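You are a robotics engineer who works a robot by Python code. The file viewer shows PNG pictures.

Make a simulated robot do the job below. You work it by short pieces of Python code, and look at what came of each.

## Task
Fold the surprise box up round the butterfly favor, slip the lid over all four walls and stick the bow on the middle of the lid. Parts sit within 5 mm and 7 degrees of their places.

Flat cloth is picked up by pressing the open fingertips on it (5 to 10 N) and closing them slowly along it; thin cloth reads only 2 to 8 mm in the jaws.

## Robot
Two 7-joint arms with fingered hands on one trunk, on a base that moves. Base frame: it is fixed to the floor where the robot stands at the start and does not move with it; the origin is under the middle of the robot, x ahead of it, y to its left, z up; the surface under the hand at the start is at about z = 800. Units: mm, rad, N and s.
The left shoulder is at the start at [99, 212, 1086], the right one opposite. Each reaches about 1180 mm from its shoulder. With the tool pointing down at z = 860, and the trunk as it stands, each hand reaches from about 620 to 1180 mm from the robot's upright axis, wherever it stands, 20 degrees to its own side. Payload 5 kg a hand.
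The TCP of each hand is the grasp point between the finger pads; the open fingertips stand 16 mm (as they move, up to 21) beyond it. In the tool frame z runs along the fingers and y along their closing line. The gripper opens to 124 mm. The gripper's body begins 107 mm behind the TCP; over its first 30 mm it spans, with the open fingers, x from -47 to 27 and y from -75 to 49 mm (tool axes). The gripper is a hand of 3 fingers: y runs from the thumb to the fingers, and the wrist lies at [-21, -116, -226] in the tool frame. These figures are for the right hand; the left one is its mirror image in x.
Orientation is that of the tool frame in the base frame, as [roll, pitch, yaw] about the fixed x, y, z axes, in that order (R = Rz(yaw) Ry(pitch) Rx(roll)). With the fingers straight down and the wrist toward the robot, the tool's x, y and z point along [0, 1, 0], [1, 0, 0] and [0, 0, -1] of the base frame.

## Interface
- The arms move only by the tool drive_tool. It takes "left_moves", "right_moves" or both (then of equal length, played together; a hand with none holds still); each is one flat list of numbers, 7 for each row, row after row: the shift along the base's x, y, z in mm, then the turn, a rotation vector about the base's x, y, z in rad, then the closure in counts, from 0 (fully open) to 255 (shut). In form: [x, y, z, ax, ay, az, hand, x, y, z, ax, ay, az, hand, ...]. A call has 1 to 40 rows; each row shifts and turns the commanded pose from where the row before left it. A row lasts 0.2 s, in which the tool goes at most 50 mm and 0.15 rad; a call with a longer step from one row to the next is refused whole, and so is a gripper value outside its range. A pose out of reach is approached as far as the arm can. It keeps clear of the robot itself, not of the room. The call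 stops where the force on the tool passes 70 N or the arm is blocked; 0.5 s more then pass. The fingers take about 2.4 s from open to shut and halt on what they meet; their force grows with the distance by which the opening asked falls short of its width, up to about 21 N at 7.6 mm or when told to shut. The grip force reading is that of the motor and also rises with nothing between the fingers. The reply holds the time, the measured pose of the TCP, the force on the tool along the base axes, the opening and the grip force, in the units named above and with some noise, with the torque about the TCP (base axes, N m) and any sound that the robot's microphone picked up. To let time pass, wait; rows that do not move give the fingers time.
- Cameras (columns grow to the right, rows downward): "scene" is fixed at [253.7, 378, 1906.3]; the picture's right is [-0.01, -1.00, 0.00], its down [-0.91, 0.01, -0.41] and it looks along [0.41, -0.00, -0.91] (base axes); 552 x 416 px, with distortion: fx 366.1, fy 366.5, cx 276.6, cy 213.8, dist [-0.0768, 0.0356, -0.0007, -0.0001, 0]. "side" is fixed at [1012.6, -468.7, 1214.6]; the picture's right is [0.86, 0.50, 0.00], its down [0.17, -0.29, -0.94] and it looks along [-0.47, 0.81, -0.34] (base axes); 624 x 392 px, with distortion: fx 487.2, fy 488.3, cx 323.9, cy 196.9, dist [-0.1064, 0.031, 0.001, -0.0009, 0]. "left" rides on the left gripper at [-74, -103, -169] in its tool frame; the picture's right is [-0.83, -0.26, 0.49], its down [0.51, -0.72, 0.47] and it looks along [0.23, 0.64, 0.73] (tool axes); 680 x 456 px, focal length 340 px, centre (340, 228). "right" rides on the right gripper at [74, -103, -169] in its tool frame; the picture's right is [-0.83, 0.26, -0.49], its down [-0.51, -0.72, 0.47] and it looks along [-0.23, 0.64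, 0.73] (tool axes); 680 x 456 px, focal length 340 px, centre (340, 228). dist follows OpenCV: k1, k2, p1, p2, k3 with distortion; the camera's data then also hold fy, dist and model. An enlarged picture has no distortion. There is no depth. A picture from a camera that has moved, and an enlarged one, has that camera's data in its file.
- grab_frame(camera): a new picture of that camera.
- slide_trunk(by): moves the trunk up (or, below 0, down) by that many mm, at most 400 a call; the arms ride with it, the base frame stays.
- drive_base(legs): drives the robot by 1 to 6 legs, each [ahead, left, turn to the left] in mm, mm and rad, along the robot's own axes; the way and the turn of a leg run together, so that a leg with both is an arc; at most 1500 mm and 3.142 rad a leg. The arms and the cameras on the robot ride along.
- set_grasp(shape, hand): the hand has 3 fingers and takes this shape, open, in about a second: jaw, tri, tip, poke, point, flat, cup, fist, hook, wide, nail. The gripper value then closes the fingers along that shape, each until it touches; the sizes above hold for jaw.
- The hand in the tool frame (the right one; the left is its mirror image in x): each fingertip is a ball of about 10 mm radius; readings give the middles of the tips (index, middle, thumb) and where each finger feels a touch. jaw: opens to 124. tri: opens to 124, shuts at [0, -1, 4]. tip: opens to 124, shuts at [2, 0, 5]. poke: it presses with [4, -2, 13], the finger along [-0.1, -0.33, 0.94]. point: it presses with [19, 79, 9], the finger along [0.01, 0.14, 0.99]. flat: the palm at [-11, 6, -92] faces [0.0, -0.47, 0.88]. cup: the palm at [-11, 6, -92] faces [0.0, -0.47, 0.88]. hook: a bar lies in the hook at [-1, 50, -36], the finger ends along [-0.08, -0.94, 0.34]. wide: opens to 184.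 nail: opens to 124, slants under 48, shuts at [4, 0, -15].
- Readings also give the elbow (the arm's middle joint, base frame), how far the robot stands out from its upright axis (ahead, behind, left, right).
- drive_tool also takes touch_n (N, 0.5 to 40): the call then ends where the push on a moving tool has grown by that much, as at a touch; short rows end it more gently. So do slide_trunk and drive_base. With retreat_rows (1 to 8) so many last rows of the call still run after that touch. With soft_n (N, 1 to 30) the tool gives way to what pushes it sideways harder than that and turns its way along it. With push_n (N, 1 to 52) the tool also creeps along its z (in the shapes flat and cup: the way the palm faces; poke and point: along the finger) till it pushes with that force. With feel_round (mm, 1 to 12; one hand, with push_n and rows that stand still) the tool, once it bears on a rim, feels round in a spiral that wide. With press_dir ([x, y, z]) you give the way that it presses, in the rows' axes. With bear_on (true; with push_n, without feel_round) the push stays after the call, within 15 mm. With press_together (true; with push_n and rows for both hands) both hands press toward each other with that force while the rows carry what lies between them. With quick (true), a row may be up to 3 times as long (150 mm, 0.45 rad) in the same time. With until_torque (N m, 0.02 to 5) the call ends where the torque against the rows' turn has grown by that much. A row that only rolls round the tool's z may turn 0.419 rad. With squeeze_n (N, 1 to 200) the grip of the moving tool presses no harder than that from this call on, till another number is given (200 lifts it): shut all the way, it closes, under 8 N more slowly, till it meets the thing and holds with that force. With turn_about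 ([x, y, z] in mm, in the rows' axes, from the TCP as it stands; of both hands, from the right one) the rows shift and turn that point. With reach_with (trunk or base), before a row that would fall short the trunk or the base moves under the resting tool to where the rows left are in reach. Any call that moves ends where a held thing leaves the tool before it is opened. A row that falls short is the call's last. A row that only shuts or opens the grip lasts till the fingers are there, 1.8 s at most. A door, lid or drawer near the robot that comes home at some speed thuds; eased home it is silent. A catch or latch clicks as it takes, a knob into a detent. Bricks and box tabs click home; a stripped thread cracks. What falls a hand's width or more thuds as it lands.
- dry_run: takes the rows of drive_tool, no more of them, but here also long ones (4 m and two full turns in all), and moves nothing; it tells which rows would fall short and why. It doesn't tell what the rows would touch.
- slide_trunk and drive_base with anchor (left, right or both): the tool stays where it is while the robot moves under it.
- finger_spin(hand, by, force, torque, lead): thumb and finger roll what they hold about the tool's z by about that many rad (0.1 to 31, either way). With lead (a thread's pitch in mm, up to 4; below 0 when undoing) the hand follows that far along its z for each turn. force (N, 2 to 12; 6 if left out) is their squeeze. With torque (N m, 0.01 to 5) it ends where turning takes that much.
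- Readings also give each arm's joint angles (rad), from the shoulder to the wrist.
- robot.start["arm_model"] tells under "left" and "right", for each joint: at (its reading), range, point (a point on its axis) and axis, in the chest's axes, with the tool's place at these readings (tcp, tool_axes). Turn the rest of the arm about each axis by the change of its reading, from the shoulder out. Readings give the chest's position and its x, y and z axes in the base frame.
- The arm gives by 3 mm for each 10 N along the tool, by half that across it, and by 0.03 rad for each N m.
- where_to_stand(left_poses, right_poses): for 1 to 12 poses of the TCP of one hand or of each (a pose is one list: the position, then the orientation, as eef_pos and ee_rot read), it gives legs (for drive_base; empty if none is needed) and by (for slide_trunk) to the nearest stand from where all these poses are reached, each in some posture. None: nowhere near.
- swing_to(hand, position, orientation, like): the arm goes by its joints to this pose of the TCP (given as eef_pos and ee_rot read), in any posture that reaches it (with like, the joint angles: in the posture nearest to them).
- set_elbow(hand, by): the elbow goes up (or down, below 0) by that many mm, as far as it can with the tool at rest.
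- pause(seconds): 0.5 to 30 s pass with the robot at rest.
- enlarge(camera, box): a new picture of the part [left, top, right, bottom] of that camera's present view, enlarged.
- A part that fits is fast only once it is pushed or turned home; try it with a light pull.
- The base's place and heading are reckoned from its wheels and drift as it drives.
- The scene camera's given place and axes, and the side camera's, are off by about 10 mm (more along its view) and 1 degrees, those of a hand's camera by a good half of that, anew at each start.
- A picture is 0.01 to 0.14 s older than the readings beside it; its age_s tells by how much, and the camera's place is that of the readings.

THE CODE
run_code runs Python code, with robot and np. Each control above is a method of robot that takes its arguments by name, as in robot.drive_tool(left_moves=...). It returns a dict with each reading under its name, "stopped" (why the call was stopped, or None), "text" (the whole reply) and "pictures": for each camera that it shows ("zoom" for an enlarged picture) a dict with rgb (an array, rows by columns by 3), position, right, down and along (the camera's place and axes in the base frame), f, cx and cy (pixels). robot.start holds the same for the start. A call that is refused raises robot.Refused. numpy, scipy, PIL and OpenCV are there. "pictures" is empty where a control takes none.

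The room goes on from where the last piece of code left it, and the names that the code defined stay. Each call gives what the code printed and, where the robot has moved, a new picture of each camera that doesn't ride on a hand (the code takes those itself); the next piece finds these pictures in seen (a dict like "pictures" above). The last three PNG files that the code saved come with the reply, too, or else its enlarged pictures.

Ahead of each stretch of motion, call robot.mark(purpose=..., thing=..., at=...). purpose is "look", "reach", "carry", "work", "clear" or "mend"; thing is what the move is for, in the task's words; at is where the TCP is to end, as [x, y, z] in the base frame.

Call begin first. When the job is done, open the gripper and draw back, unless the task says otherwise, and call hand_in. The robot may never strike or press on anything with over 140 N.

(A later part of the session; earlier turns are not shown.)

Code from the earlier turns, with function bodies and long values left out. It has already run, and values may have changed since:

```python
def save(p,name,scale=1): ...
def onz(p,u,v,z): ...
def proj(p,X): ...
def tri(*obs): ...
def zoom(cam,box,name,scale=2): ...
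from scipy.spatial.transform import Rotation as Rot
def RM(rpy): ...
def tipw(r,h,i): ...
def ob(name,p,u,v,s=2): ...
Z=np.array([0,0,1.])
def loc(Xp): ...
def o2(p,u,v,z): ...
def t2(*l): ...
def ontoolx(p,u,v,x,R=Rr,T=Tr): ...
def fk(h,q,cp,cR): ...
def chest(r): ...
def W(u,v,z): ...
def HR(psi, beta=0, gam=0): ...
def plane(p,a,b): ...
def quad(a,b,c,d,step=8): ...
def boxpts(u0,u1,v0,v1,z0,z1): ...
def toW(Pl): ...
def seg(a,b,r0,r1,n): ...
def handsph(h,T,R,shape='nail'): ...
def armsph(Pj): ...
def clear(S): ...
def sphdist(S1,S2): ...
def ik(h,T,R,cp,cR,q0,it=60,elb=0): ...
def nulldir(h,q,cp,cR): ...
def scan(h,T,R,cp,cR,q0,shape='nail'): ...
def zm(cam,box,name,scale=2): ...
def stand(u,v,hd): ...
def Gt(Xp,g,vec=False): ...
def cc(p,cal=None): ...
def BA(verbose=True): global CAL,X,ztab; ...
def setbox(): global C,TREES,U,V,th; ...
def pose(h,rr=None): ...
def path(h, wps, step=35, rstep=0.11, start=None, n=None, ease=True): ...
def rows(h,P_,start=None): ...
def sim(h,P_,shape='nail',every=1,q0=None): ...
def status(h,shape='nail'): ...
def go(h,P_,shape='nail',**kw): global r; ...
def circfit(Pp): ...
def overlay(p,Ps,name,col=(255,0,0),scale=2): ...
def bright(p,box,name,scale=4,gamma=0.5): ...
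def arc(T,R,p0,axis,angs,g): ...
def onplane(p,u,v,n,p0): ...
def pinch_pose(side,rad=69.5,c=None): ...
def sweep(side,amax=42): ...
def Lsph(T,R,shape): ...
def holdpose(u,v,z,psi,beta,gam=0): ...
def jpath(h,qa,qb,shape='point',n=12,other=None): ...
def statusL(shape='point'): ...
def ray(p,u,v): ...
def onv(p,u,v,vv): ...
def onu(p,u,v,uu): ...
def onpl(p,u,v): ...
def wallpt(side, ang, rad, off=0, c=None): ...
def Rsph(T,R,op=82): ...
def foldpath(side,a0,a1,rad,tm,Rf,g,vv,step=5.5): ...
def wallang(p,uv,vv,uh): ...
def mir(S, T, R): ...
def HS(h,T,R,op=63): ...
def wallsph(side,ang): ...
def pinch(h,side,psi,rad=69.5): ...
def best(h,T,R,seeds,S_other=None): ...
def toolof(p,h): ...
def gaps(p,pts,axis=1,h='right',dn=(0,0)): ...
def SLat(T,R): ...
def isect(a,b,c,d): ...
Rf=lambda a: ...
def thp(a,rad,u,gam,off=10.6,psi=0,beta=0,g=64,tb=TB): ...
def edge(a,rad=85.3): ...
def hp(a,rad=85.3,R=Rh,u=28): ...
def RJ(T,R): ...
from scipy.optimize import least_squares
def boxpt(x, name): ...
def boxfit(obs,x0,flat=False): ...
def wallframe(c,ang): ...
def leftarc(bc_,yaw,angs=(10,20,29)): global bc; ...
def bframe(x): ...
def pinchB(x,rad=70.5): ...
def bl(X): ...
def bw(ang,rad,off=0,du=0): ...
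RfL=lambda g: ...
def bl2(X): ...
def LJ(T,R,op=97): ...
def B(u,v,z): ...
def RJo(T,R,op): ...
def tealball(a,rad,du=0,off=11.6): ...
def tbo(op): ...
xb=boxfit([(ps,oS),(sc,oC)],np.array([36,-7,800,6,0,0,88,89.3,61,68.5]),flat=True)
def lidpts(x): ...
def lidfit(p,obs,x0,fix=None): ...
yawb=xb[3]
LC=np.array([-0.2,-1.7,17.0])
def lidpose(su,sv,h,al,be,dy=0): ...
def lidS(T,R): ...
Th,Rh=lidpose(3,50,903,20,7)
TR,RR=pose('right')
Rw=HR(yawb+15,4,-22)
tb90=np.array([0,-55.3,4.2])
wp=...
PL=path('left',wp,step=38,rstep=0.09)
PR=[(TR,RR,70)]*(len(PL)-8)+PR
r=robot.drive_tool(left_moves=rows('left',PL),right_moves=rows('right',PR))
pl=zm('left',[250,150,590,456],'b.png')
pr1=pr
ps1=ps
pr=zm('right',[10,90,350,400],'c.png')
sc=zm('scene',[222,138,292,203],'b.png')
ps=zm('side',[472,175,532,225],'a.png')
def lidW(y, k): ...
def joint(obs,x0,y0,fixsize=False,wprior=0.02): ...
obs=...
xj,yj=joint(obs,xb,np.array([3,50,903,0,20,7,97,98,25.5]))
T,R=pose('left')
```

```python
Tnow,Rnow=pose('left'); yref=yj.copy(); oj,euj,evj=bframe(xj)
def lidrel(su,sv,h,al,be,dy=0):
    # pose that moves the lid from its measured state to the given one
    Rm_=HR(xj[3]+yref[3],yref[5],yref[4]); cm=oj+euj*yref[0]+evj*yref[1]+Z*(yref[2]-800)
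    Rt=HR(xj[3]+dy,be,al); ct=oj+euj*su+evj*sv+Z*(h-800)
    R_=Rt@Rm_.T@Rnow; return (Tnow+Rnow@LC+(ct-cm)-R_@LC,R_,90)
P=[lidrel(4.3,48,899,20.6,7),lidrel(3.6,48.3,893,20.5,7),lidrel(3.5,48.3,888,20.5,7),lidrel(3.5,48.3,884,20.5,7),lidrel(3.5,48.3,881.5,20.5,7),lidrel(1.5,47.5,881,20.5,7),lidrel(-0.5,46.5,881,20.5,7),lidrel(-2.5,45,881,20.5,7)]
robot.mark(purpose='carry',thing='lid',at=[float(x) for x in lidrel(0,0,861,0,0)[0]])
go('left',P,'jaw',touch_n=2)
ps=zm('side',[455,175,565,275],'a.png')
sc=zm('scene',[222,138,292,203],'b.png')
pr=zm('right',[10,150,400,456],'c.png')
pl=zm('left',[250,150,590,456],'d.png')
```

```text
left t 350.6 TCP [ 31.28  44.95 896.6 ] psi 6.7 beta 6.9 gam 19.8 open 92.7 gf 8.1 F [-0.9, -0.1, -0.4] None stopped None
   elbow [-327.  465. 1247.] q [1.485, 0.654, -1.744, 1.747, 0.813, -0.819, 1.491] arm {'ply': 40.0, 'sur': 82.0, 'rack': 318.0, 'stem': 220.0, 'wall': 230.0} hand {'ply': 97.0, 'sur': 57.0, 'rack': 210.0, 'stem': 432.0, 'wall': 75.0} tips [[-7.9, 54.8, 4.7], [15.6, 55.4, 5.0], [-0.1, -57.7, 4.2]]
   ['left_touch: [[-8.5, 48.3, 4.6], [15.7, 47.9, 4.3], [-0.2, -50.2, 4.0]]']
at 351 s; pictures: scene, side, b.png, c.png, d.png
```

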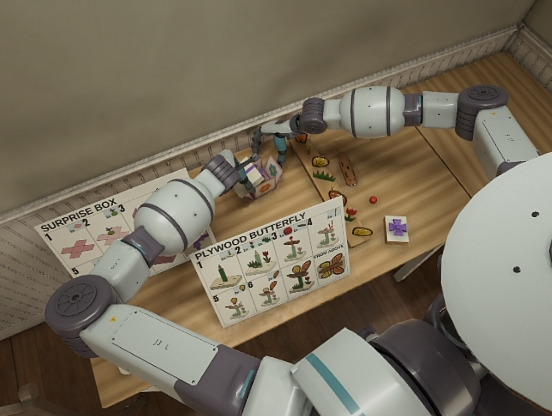

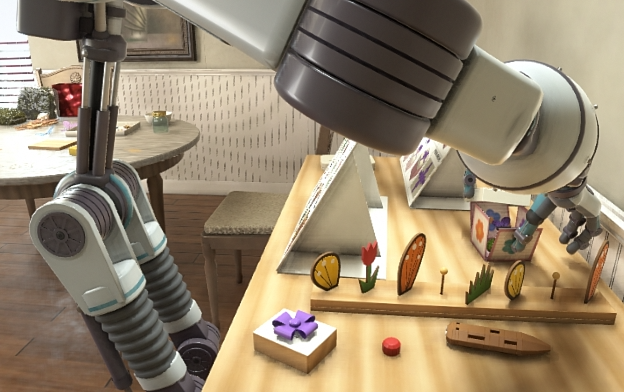

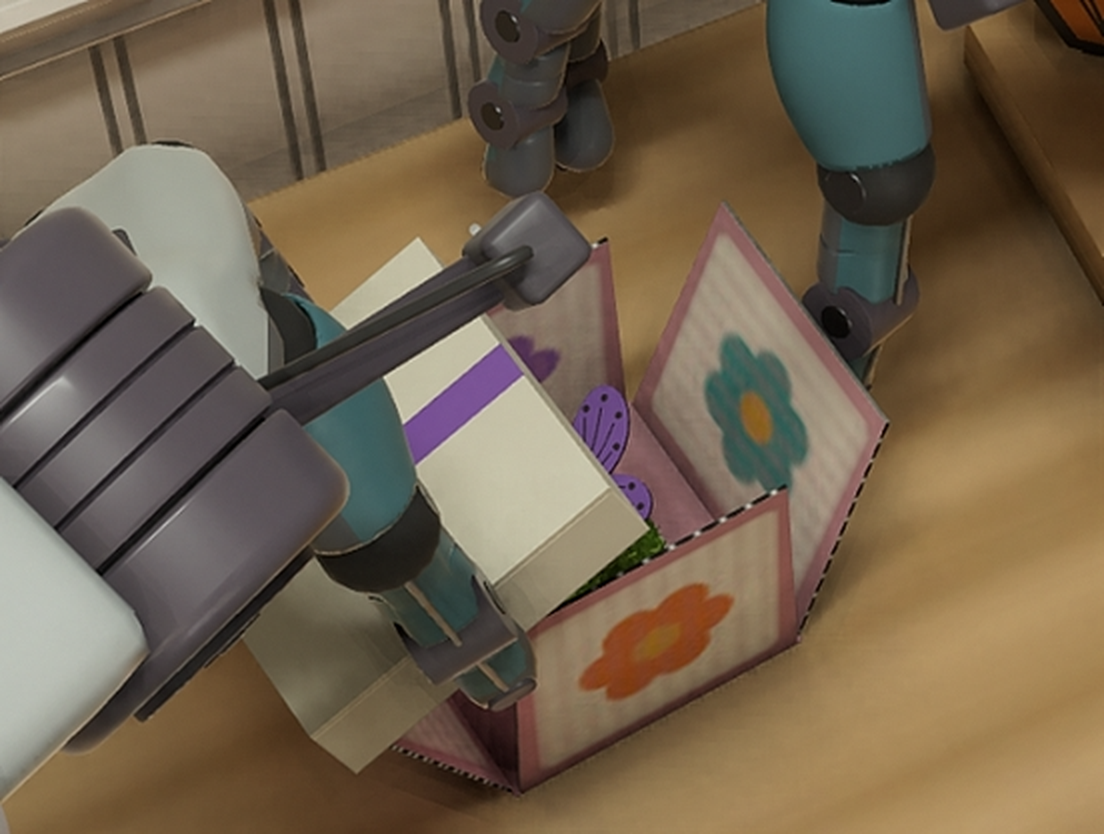

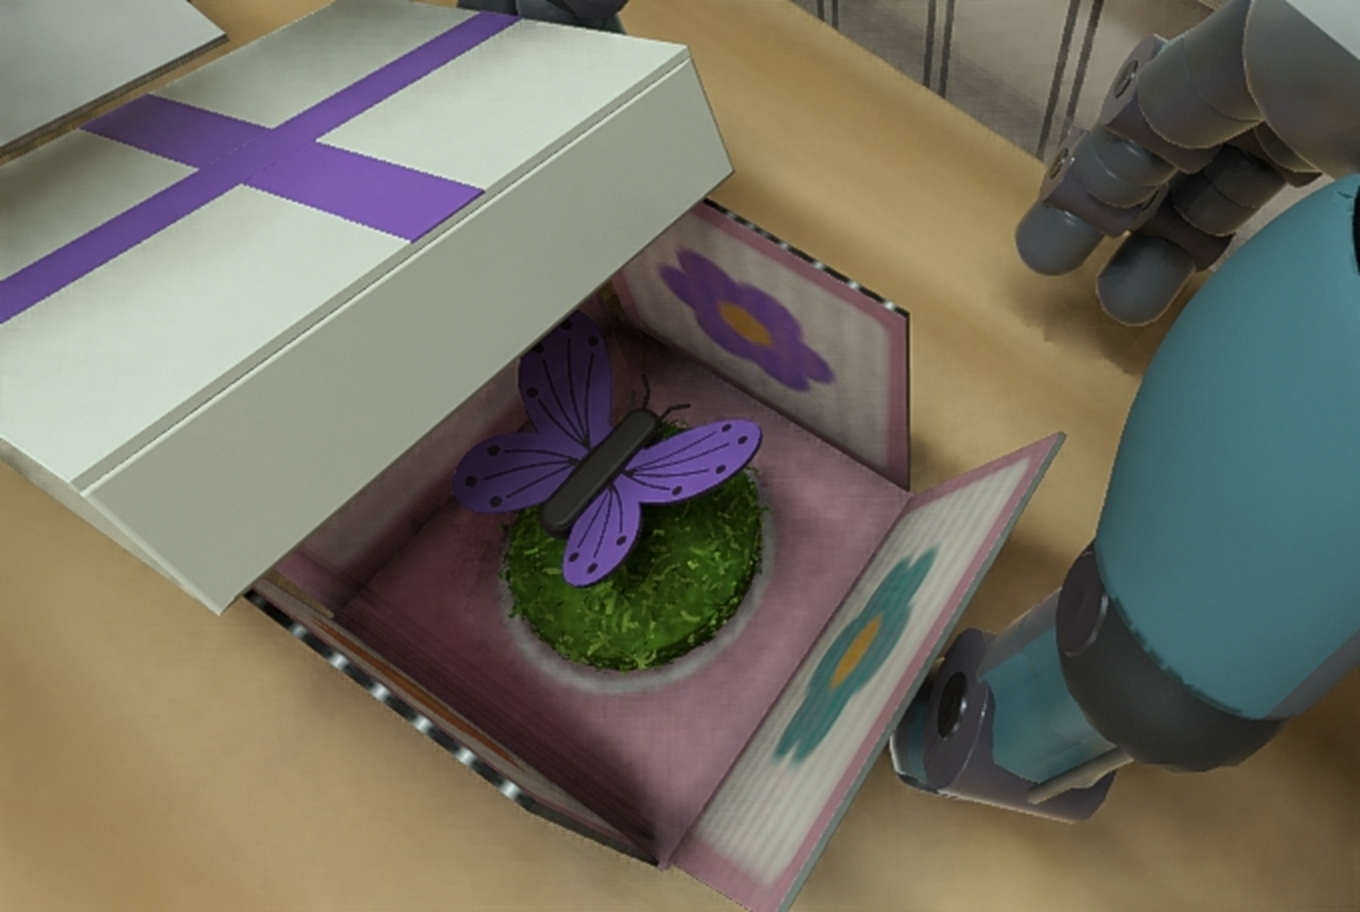

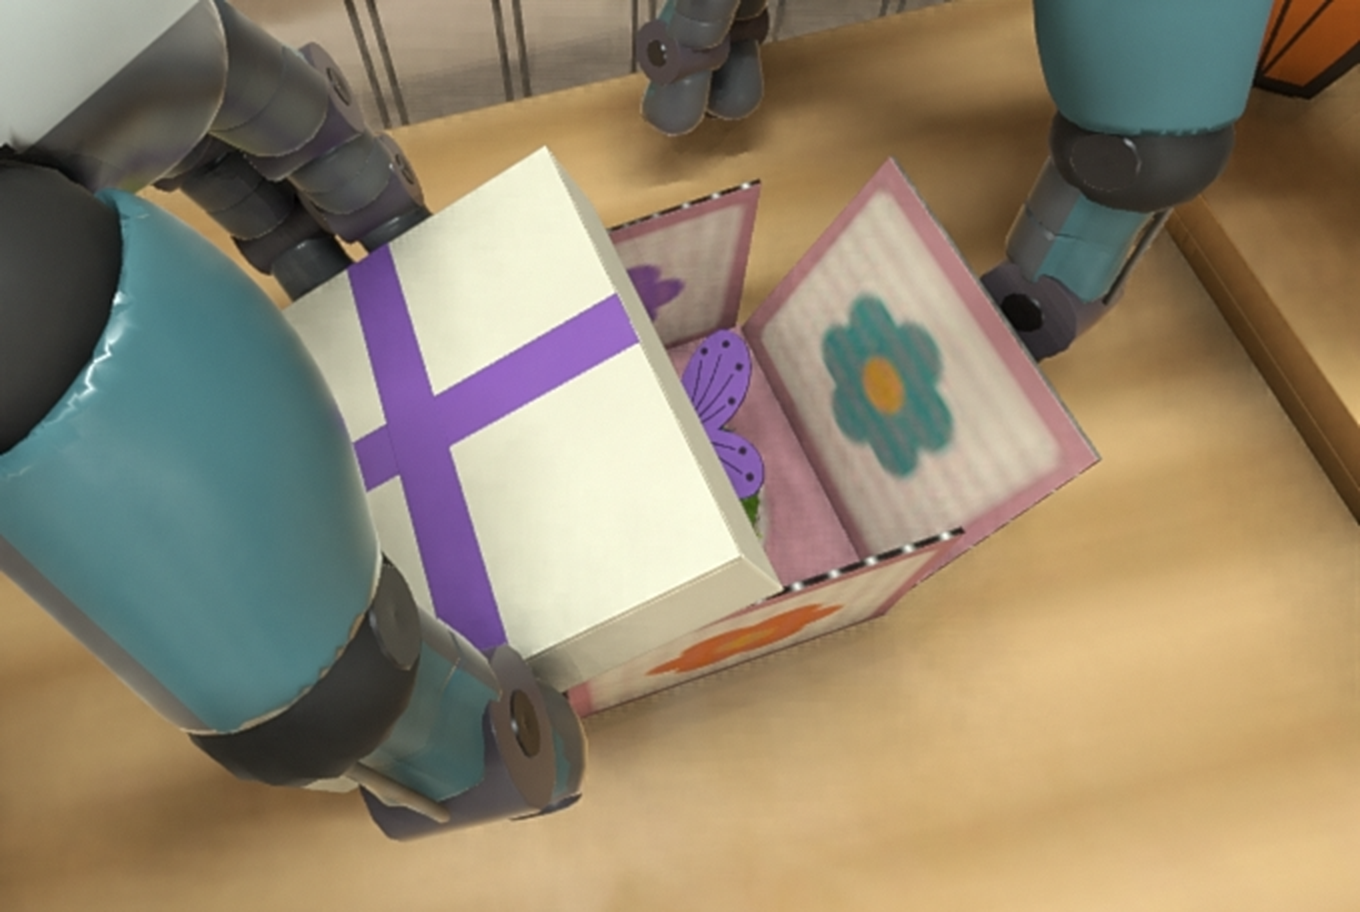

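```python
ps=zm('side',[465,180,545,262],'a.png')
```

```text
at 351 s; pictures: a.png
```

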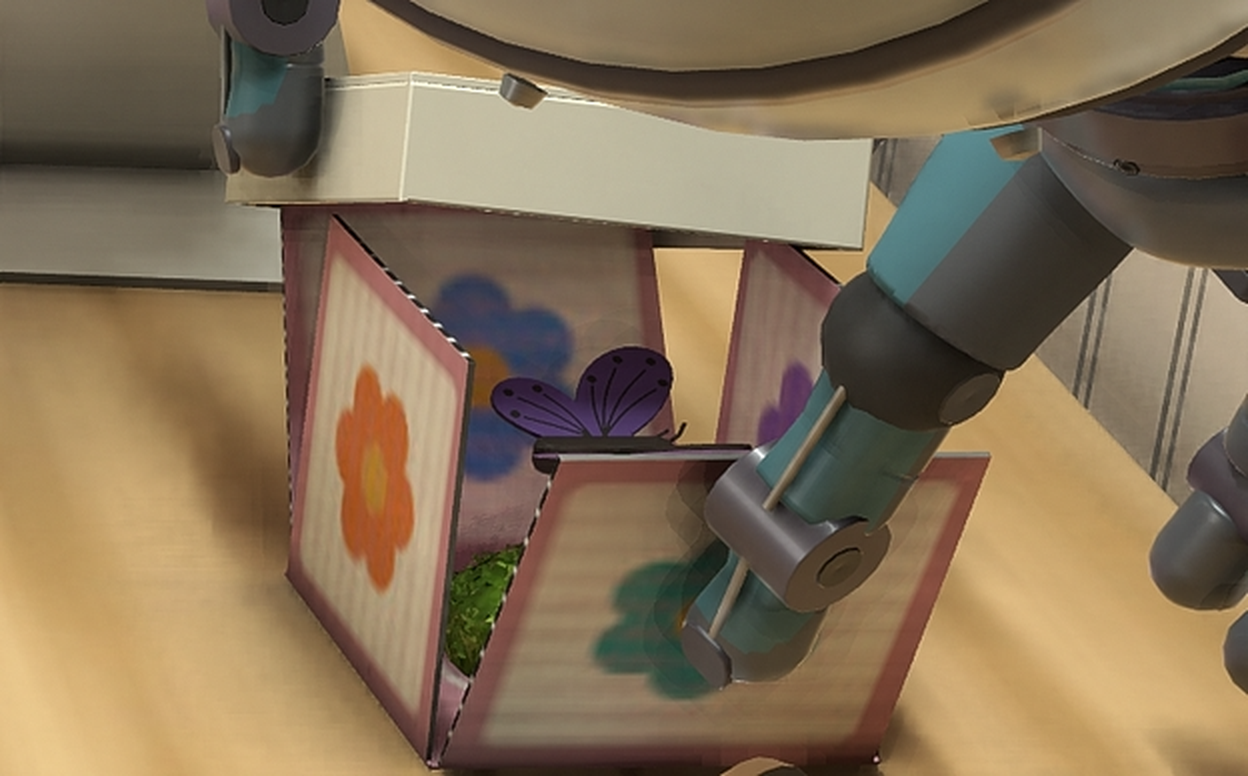

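```python
LOBS={'B':(545,147),'C':(741,556),'Cb':(780,588),'r1':(348,266),'r2':(389,243),'r3':(617,293),'r4':(640,341),'c1':(387,425),'c2':(435,396),'c3':(451,446),'c4':(402,475)}
obs=[(pr,{'pt':(909,314),'tp':(1063,434),'Bpt':(913,496),'Bot':(665,868),'ot':(530,806)},{'B':(686,47),'Bb':(734,171),'Cb':(220,614),'C':(73,483),'r3':(484,191),'r4':(412,241),'r2':(520,18),'r5':(148,96),'r6':(80,129)}),
(sc,{'pt':(607,240),'tp':(724,202),'to':(888,423),'ot':(786,487),'Bot':(799,641),'Bob':(517,795)},{'B':(418,238),'C':(611,487),'Cb':(650,530),'D':(311,737),'Db':(357,773),'r3':(501,345),'r4':(523,374)}),
(ps,{'ob':(334,215),'ot':(471,359),'Bot':(434,765),'Bpt':(878,762),'Bob':(287,573),'to':(558,457),'tp':(989,455)},{'Db':(226,203),'Cb':(403,201),'Bb':(862,249),'C':(412,72)}),
(pl,{'pt':(758,183),'tp':(892,157),'to':(1099,458),'ot':(962,532),'Bpt':(740,328)},LOBS)]
xj,yj=joint(obs,xj,np.array([-2.5,45,881,0,20,7,96.8,96.5,26]))
T,R=pose('left'); print('reading: rim centre',bl(T+R@LC)); print('thumb',bl(tipw(r,'right',2)))
X,res=t2((ps,752,622),(pr,950,735)); o_,eu_,ev_=bframe(xj); print('thumb tri',bl2(X),res, bl2(tipw(r,'right',2)))
```

```text
box u 36.8 v -6.6 z 799.9 yaw 6.6 (-0.0 0.1) | purple 90.9 orange 89.2 blue 60.4 teal 69.2
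lid su -1.8 sv 45.5 h 881.5 dyaw 0.1 al 20.5 be 6.6 | top 96.7 rim 96.3 height 25.9 rms 0.20 max 0.77
reading: rim centre [ -2.2  47.7 881. ]
thumb [  1.  -81.  848.4]
thumb tri [ -4.69 -83.32 849.19] [1.1 1.1] [ -0.23 -82.85 848.43]
at 351 s; pictures: none, as the robot has not moved
```

```python
Tnow,Rnow=pose('left'); yref=yj.copy(); oj,euj,evj=bframe(xj)
def tealj(a,rad,off=11.3,du=0):
    a=np.radians(a); return oj+euj*du-evj*(44.7+rad*np.cos(a)+off*np.sin(a))+Z*(0.6+rad*np.sin(a)-off*np.cos(a))
TR,RR=pose('right'); du0=(TR+RR@tb90-oj)@euj
PLs=[lidrel(-2.5,44.5,881.5,20.4,6.6),lidrel(-3,43.5,881.5,20.3,6.6)]; PRs=[]
for off in (14.5,11.5):
    R_=HR(yawb+15,4,-22); PRs.append((tealj(69.2,57.5,off,du0)-R_@tb90,R_,70))
for t in np.linspace(0,1,14)[1:]:
    s=0.6*t+0.4*(3*t*t-2*t**3)
    PLs.append(lidrel(-3,43.5-45.5*s,881.5+5*s,20.3-8.3*s,6.6-2.6*s))
    R_=HR(yawb+15,4,-22-10*s); PRs.append((tealj(69.2+24*s,57.5-1.5*s,11.3,du0)-R_@tb90,R_,70))
qL=np.array(r['left_joint angles']); qR=np.array(r['right_joint angles']); cp,cR=chest(r)
ext=[(lidrel(-2.5,-1.5,878,3,1),PRs[-1]),(lidrel(-2,-1,874,0,0),PRs[-1])]
for (Tl_,Rl_,_),(Tr_,Rr_,_) in list(zip(PLs,PRs))[::2]+ext:
    qL,ok=ik('left',Tl_,Rl_,cp,cR,qL); qR,ok2=ik('right',Tr_,Rr_,cp,cR,qR)
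    SL_=LJ(Tl_,Rl_)+armsph(fk('left',qL,cp,cR)[2]); SR_=RJo(Tr_,Rr_,90)+armsph(fk('right',qR,cp,cR)[2])
    print(loc(Tl_).round(),loc(Tr_).round(),ok,ok2,min(clear(SL_).values()),clear(SR_)['rack'],clear(SR_)['wall'],'L-R %.0f'%sphdist(SL_,SR_),'lid-R %.0f'%sphdist(lidS(Tl_,Rl_),SR_),qR.round(2))
```

```text
[ 31.  44. 897.] [ 98. -66. 849.] True True 40.0 35.0 21.0 L-R 85 lid-R 72 [ 1.28  0.77 -1.52  1.53  1.13 -0.61  0.8 ]
[ 31.  40. 897.] [ 97. -62. 851.] True True 41.0 38.0 22.0 L-R 78 lid-R 68 [ 1.28  0.76 -1.52  1.53  1.14 -0.61  0.8 ]
[ 31.  34. 898.] [ 97. -59. 852.] True True 44.0 37.0 22.0 L-R 71 lid-R 59 [ 1.28  0.76 -1.52  1.53  1.16 -0.59  0.78]
[ 32.  26. 899.] [ 97. -55. 854.] True True 47.0 37.0 21.0 L-R 63 lid-R 48 [ 1.27  0.76 -1.51  1.52  1.2  -0.58  0.76]
[ 33.  17. 900.] [ 96. -51. 855.] True True 50.0 36.0 21.0 L-R 54 lid-R 36 [ 1.27  0.76 -1.5   1.51  1.24 -0.56  0.74]
[ 34.   8. 901.] [ 96. -47. 856.] True True 54.0 35.0 21.0 L-R 48 lid-R 25 [ 1.26  0.76 -1.5   1.5   1.29 -0.54  0.72]
[ 35.   1. 902.] [ 95. -44. 857.] True True 57.0 33.0 22.0 L-R 44 lid-R 17 [ 1.25  0.76 -1.49  1.5   1.32 -0.52  0.69]
[ 35.  -5. 902.] [ 95. -41. 857.] True True 59.0 32.0 22.0 L-R 42 lid-R 10 [ 1.25  0.76 -1.49  1.49  1.35 -0.51  0.67]
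[ 35.  -7. 894.] [ 95. -41. 857.] True True 61.0 32.0 22.0 L-R 37 lid-R 2 [ 1.25  0.76 -1.49  1.49  1.35 -0.51  0.67]
[ 35.  -7. 891.] [ 95. -41. 857.] True True 60.0 32.0 22.0 L-R 36 lid-R -1 [ 1.25  0.76 -1.49  1.49  1.35 -0.51  0.67]
at 351 s; pictures: none, as the robot has not moved
```

```python
PRs=PRs[:2]
for t in np.linspace(0,1,14)[1:]:
    s=0.6*t+0.4*(3*t*t-2*t**3); R_=HR(yawb+15,4,-22-10*s); PRs.append((tealj(69.2+24*s,57.5-4.5*s,11.3,du0)-R_@tb90,R_,70))
robot.mark(purpose='work',thing='lid, over the four walls',at=[float(x) for x in PLs[-1][0]])
r=robot.drive_tool(left_moves=rows('left',PLs),right_moves=rows('right',PRs),touch_n=3); status('left','jaw'); status('right','jaw')
ps=zm('side',[465,180,555,272],'a.png')
pl=zm('left',[250,150,590,456],'b.png')
pr=zm('right',[60,170,420,456],'c.png')
sc=zm('scene',[222,138,292,203],'d.png')
```

```text
left t 354.1 TCP [ 35.38  -4.7  903.6 ] psi 6.7 beta 4.3 gam 11.3 open 93.0 gf 7.9 F [0.5, 1.0, -1.4] None stopped None
   elbow [-288.  416. 1252.] q [1.513, 0.522, -1.765, 1.742, 0.726, -1.007, 1.55] arm {'ply': 58.0, 'sur': 111.0, 'rack': 263.0, 'stem': 243.0, 'wall': 232.0} hand {'ply': 105.0, 'sur': 129.0, 'rack': 161.0, 'stem': 509.0, 'wall': 71.0} tips [[-7.9, 54.8, 4.7], [15.6, 55.4, 5.0], [-0.1, -57.7, 4.2]]
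   ['left_touch: [[-7.7, 47.9, 4.8], [16.2, 48.6, 4.9], [-0.4, -50.2, 4.0]]', 'right_touch: [-, -, [8.4, -54.5, 8.8]]']
right t 354.1 TCP [ 95.01 -42.03 854.6 ] psi 21.4 beta 4.0 gam -31.4 open 90.4 gf 0.1 F [-0.4, -0.6, 0.3] None stopped None
   elbow [-227. -521. 1186.] q [1.246, 0.754, -1.492, 1.485, 1.347, -0.515, 0.672] arm {'ply': 194.0, 'sur': 363.0, 'rack': 79.0, 'stem': 781.0, 'wall': 112.0} hand {'ply': 228.0, 'sur': 279.0, 'rack': 31.0, 'stem': 688.0, 'wall': 6.0} tips [[8.9, 54.3, 5.2], [-16.1, 53.5, 4.8], [-2.0, -56.4, 4.0]]
   ['left_touch: [[-7.7, 47.9, 4.8], [16.2, 48.6, 4.9], [-0.4, -50.2, 4.0]]', 'right_touch: [-, -, [8.4, -54.5, 8.8]]']
at 354 s; pictures: scene, side, b.png, c.png, d.png
```

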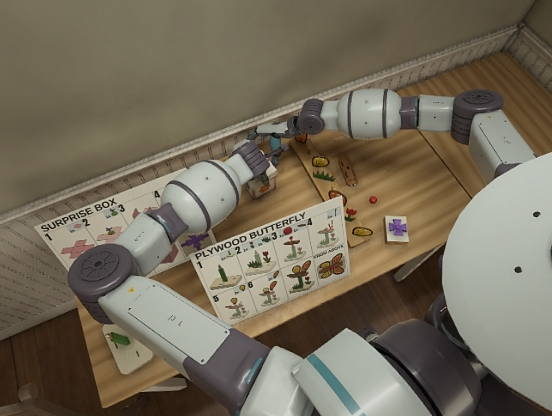

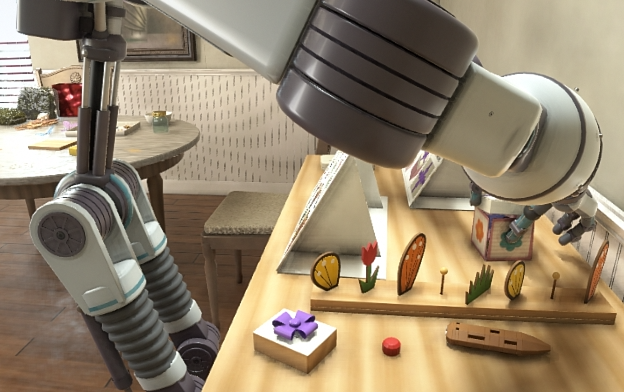

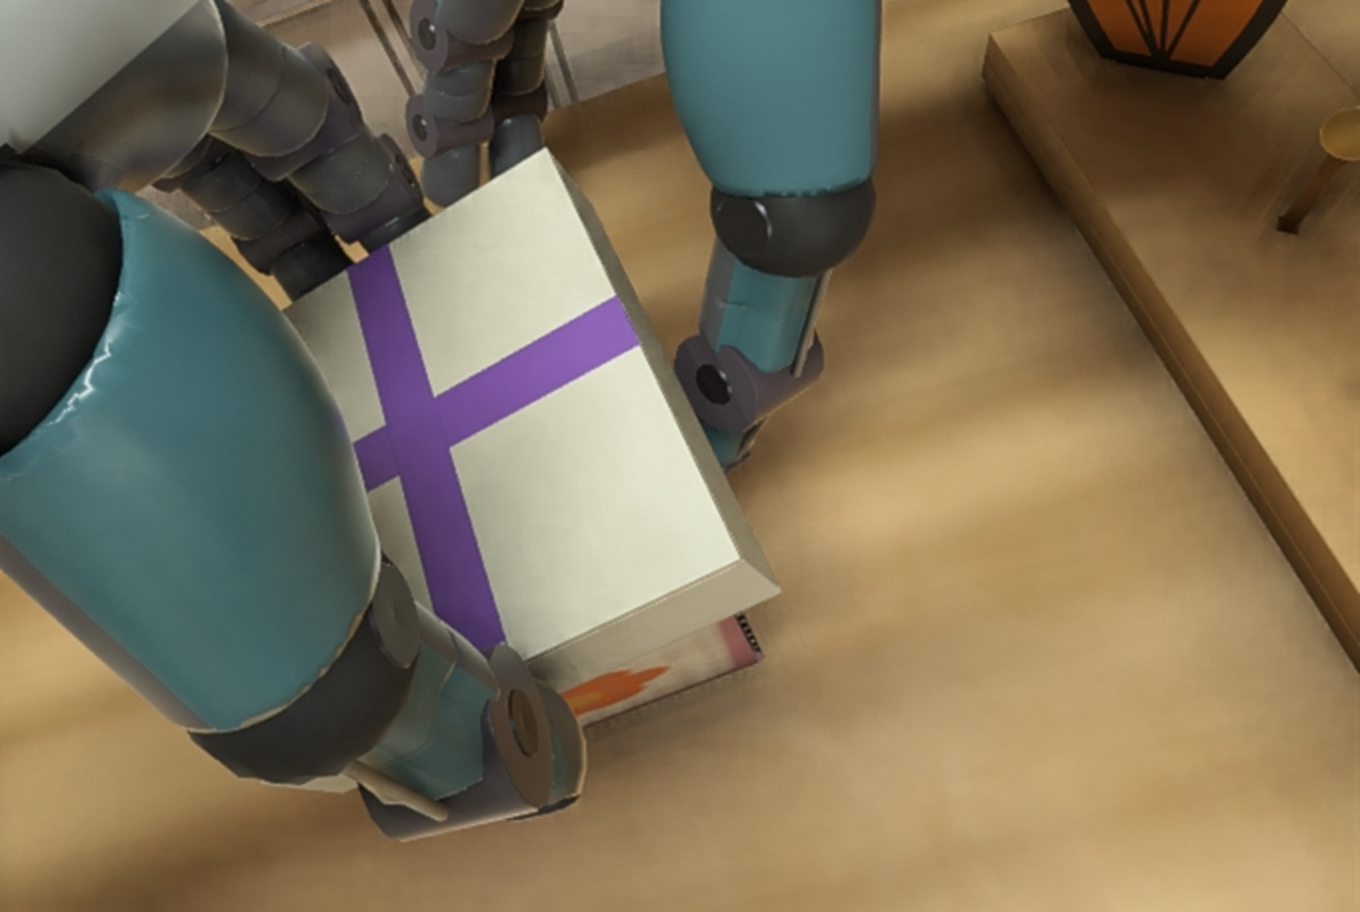

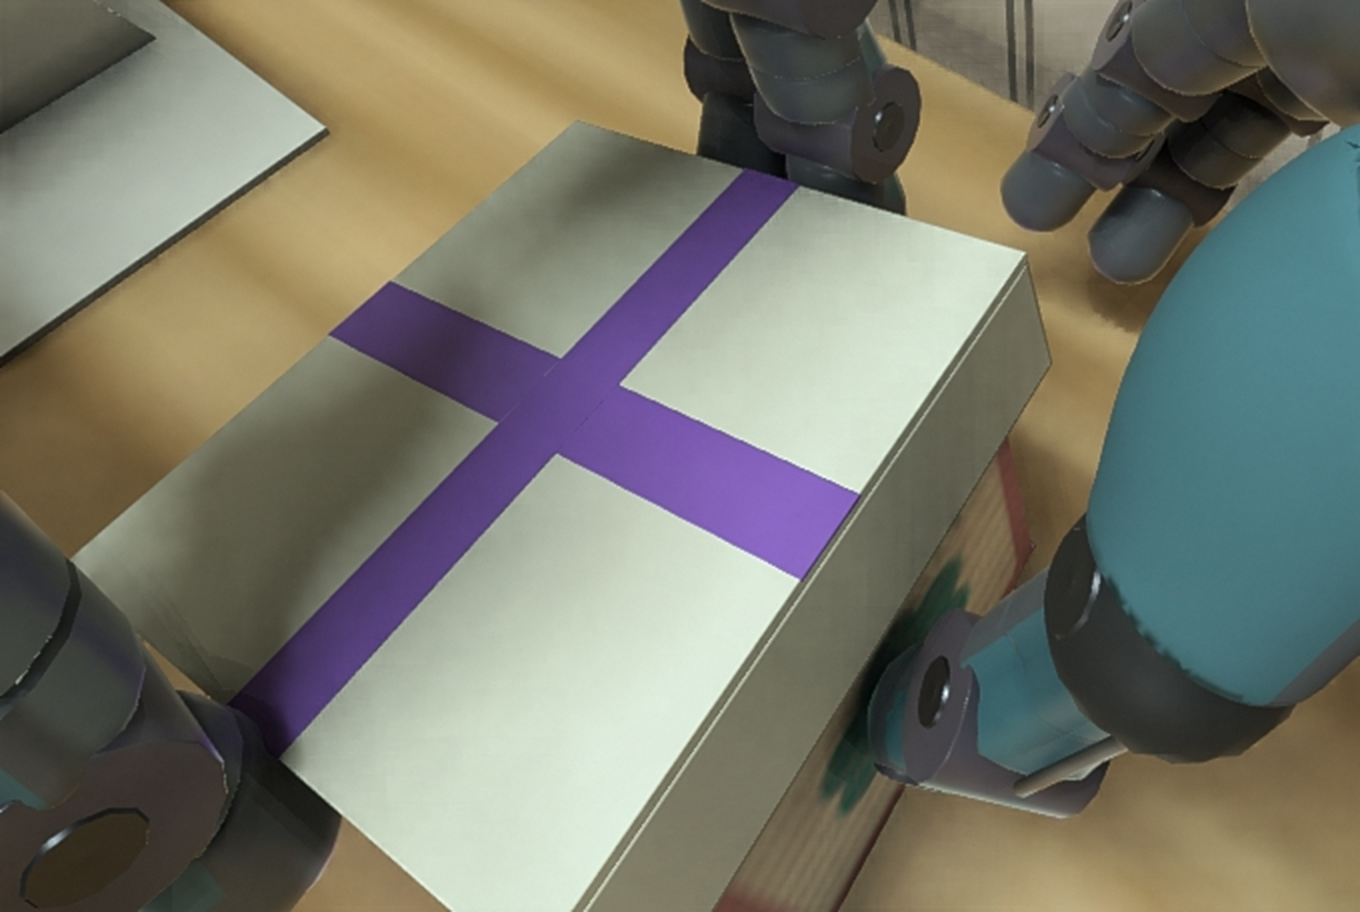

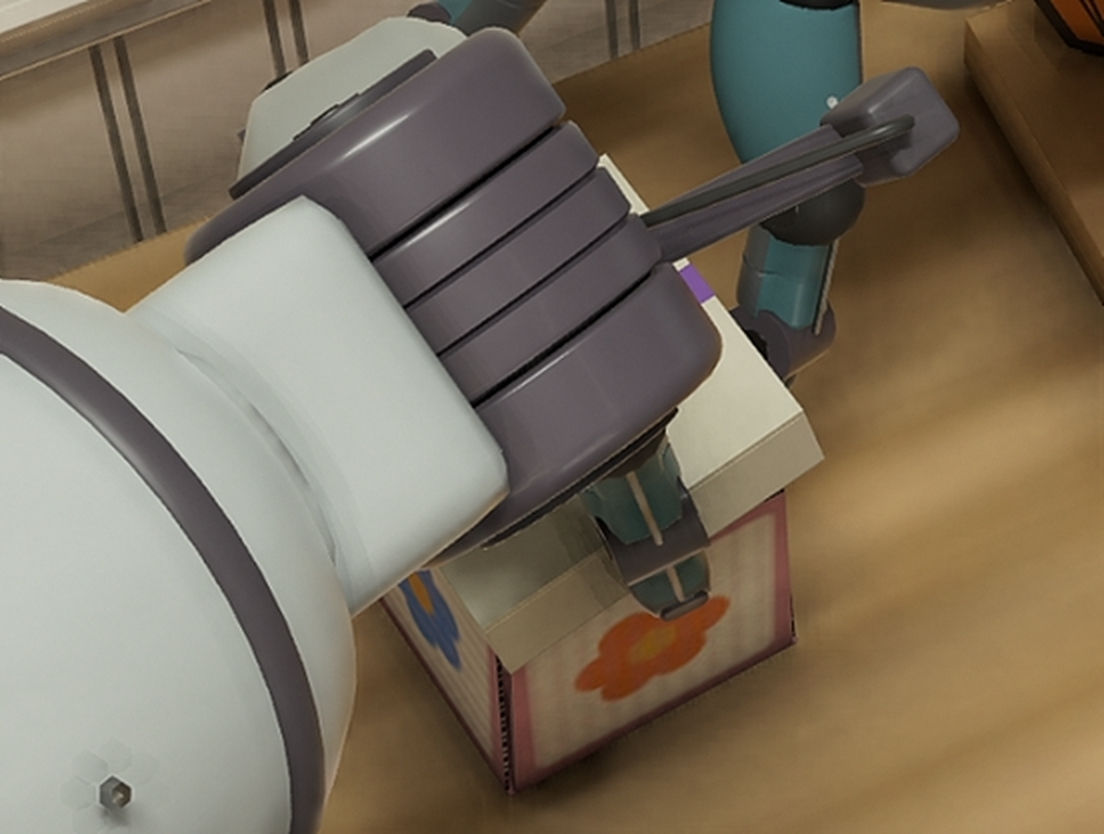

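```python
ps=zm('side',[468,195,543,268],'a.png')
```

```text
at 354 s; pictures: a.png
```

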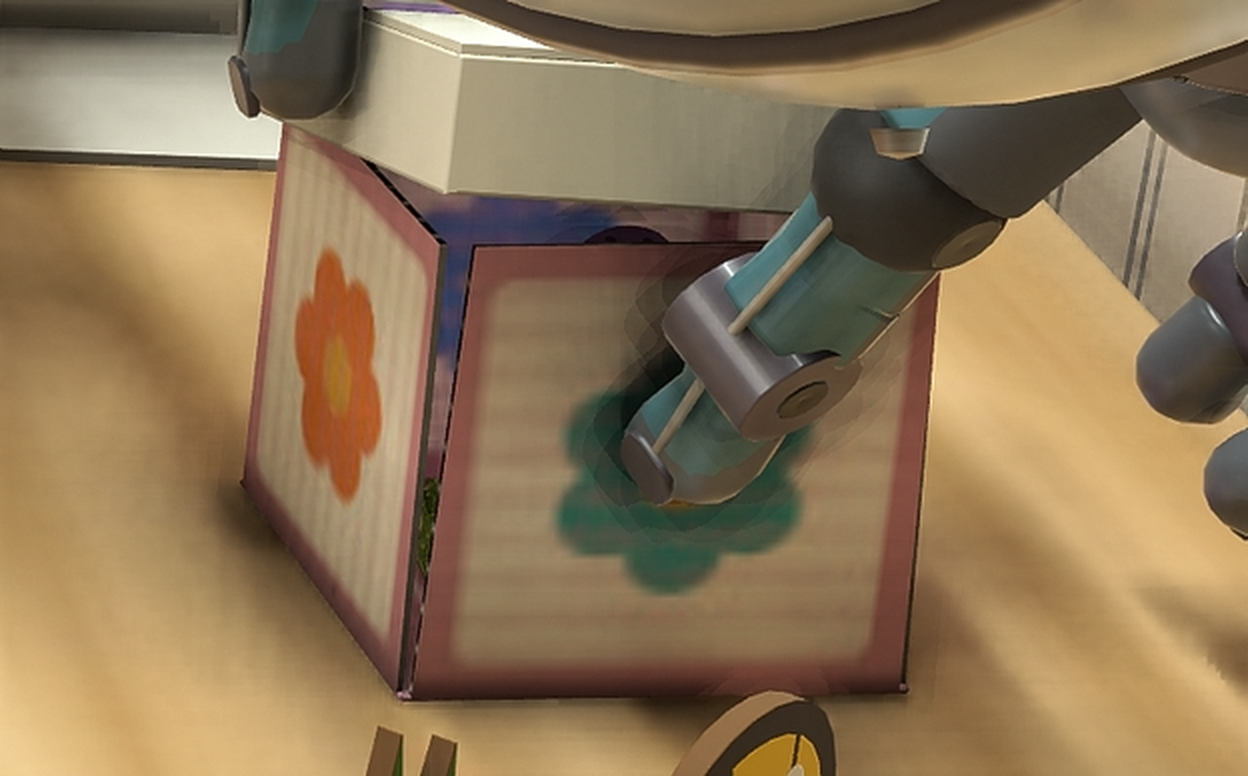

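```python
def joint2(obs,x0,y0,wt=0.05):
    names=sorted({p['cam'] for p,_,_ in obs}); cams=[(names.index(p['cam']),cc(p),db,dl) for p,db,dl in obs]
    def unpack(z): return z[:10],z[10:19],z[19:].reshape(-1,6)
    def f(z):
        x,y,cz=unpack(z); o_,eu_,ev_=bframe(x); R_=HR(x[3]+y[3],y[5],y[4]); c0=o_+eu_*y[0]+ev_*y[1]+Z*(y[2]-800); e=[]
        for i,c,db,dl in cams:
            Q=Rot.from_rotvec(cz[i,3:]/1000).as_matrix(); c2=dict(c,position=c['position']+cz[i,:3],right=Q@c['right'],down=Q@c['down'],along=Q@c['along'])
            for n,uv in list(db.items())+[('L'+k,v) for k,v in dl.items()]:
                X=c0+R_@lidW(y,n[1:]) if n[0]=='L' else boxpt(x,n)
                e+=list((proj(c2,X)-np.array(uv)/2)*((X-c2['position'])@c2['along'])/c2['f'])
        e+=list((x-x0)*np.array([.02,.02,wt,.02,wt,wt,.02,.02,.02,.02])); e+=list((y-y0)*np.array([.02]*6+[3]*3))
        e+=list((cz*np.array([0.25]*3+[0.12]*3)).ravel()); return np.array(e)
    s=least_squares(f,np.r_[x0,y0,np.zeros(6*len(names))]); x,y,cz=unpack(s.x)
    print('box u %.1f v %.1f z %.1f yaw %.1f (%.1f %.1f) | purple %.1f orange %.1f blue %.1f teal %.1f'%tuple(x))
    print('lid su %.1f sv %.1f h %.1f dyaw %.1f al %.1f be %.1f | top %.1f rim %.1f height %.1f'%tuple(y),'rms %.2f max %.2f'%(np.sqrt(np.mean(s.fun**2)),np.abs(s.fun).max()))
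    o_,eu_,ev_=bframe(x); R_=HR(x[3]+y[3],y[5],y[4]); c0=o_+eu_*y[0]+ev_*y[1]+Z*(y[2]-800)
    for n in ('ot','ob','to','tp','pt','pb','bo','bp'):
        d=R_.T@(boxpt(x,n)-c0); print('  ',n,'in lid frame: u %.1f v %.1f depth %.1f'%(d[1],d[0],-d[2]))
    return x,y
obs=[(pr,{'Bpt':(1034,547)},{'B':(1026,254),'Bb':(1051,364),'A':(578,121),'r3':(859,494),'r4':(802,579),'r2':(798,187),'r1':(746,169),'r5':(390,282),'r6':(328,333),'c2':(620,384),'c3':(556,454),'c1':(562,358),'c4':(499,422)}),
(sc,{'Bot':(795,641),'Bob':(511,792)},{'B':(605,155),'C':(802,411),'Cb':(823,458),'D':(484,633),'Db':(510,673)}),
(ps,{'ot':(442,243),'Bot':(404,696),'Bpt':(905,689),'Bob':(244,484),'to':(473,246)},{'Cb':(447,192),'C':(461,44)}),
(pl,{'Bot':(763,657)},{'B':(545,149),'C':(741,558),'Cb':(781,591),'r1':(349,267),'r2':(389,245),'r3':(617,296),'r4':(640,344),'c1':(387,427),'c2':(435,398),'c3':(451,448),'c4':(402,477)})]
x0=xj.copy(); x0[6:]=[92,89.2,91.5,92.2]
xk,yk=joint2(obs,x0,np.array([-3,-2,886.5,0,12,4,96.7,96.4,26]))
print([loc(boxpt(xk,n)).round(1) for n in ('Bot','Bpt','Bob','Bpb')])
```

```text
box u 37.2 v -7.2 z 802.6 yaw 6.1 (0.2 -0.7) | purple 92.0 orange 89.3 blue 91.5 teal 91.6
lid su -4.0 sv -2.1 h 886.9 dyaw 0.6 al 12.1 be 4.2 | top 96.7 rim 96.3 height 25.9 rms 0.20 max 0.83
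   ot in lid frame: u -43.1 v -37.1 depth -10.1
   ob in lid frame: u -42.3 v 42.5 depth 7.2
   to in lid frame: u -38.2 v -38.7 depth -10.1
   tp in lid frame: u 43.0 v -41.0 depth -3.3
   pt in lid frame: u 43.9 v -39.5 depth -3.0
   pb in lid frame: u 44.7 v 40.1 depth 14.3
   bo in lid frame: u -37.4 v 44.1 depth 7.9
   bp in lid frame: u 43.8 v 41.8 depth 14.6
[array([ -2.5, -56.4, 802.5]), array([ 86.4, -46.9, 803.6]), array([-12. ,  32.5, 802.7]), array([ 76.9,  42. , 803.8])]
at 354 s; pictures: none, as the robot has not moved
```

```python
Tnow,Rnow=pose('left'); yref=yk.copy(); xj=xk.copy(); oj,euj,evj=bframe(xj)
P=[]
for t in np.linspace(0,1,9)[1:]:
    P.append(lidrel(-4+1.3*t,-2.1+0.6*t,886.9-12.2*t,12.1*(1-t),4.2*(1-t),0.6*(1-t)))
robot.mark(purpose='work',thing='lid, over the four walls',at=[float(x) for x in P[-1][0]])
go('left',P,'jaw',touch_n=3.5)
pl=zm('left',[250,150,590,456],'b.png')
pr=zm('right',[60,170,420,456],'c.png')
ps=zm('side',[468,195,543,268],'a.png')
```

```text
left t 356.2 TCP [ 35.43  -8.23 892.1 ] psi 6.0 beta 0.1 gam -0.7 open 93.0 gf 8.5 F [-0.4, -0.5, 0.3] None stopped None
   elbow [-261.  375. 1259.] q [1.55, 0.424, -1.845, 1.731, 0.634, -1.18, 1.557] arm {'ply': 60.0, 'sur': 130.0, 'rack': 218.0, 'stem': 271.0, 'wall': 243.0} hand {'ply': 94.0, 'sur': 166.0, 'rack': 150.0, 'stem': 549.0, 'wall': 73.0} tips [[-7.9, 54.8, 4.7], [15.6, 55.4, 5.0], [-0.1, -57.7, 4.2]]
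   ['left_touch: [[-8.4, 48.3, 5.3], [16.0, 47.9, 4.9], [-0.3, -50.5, 4.7]]']
at 356 s; pictures: scene, side, b.png, c.png, a.png
```

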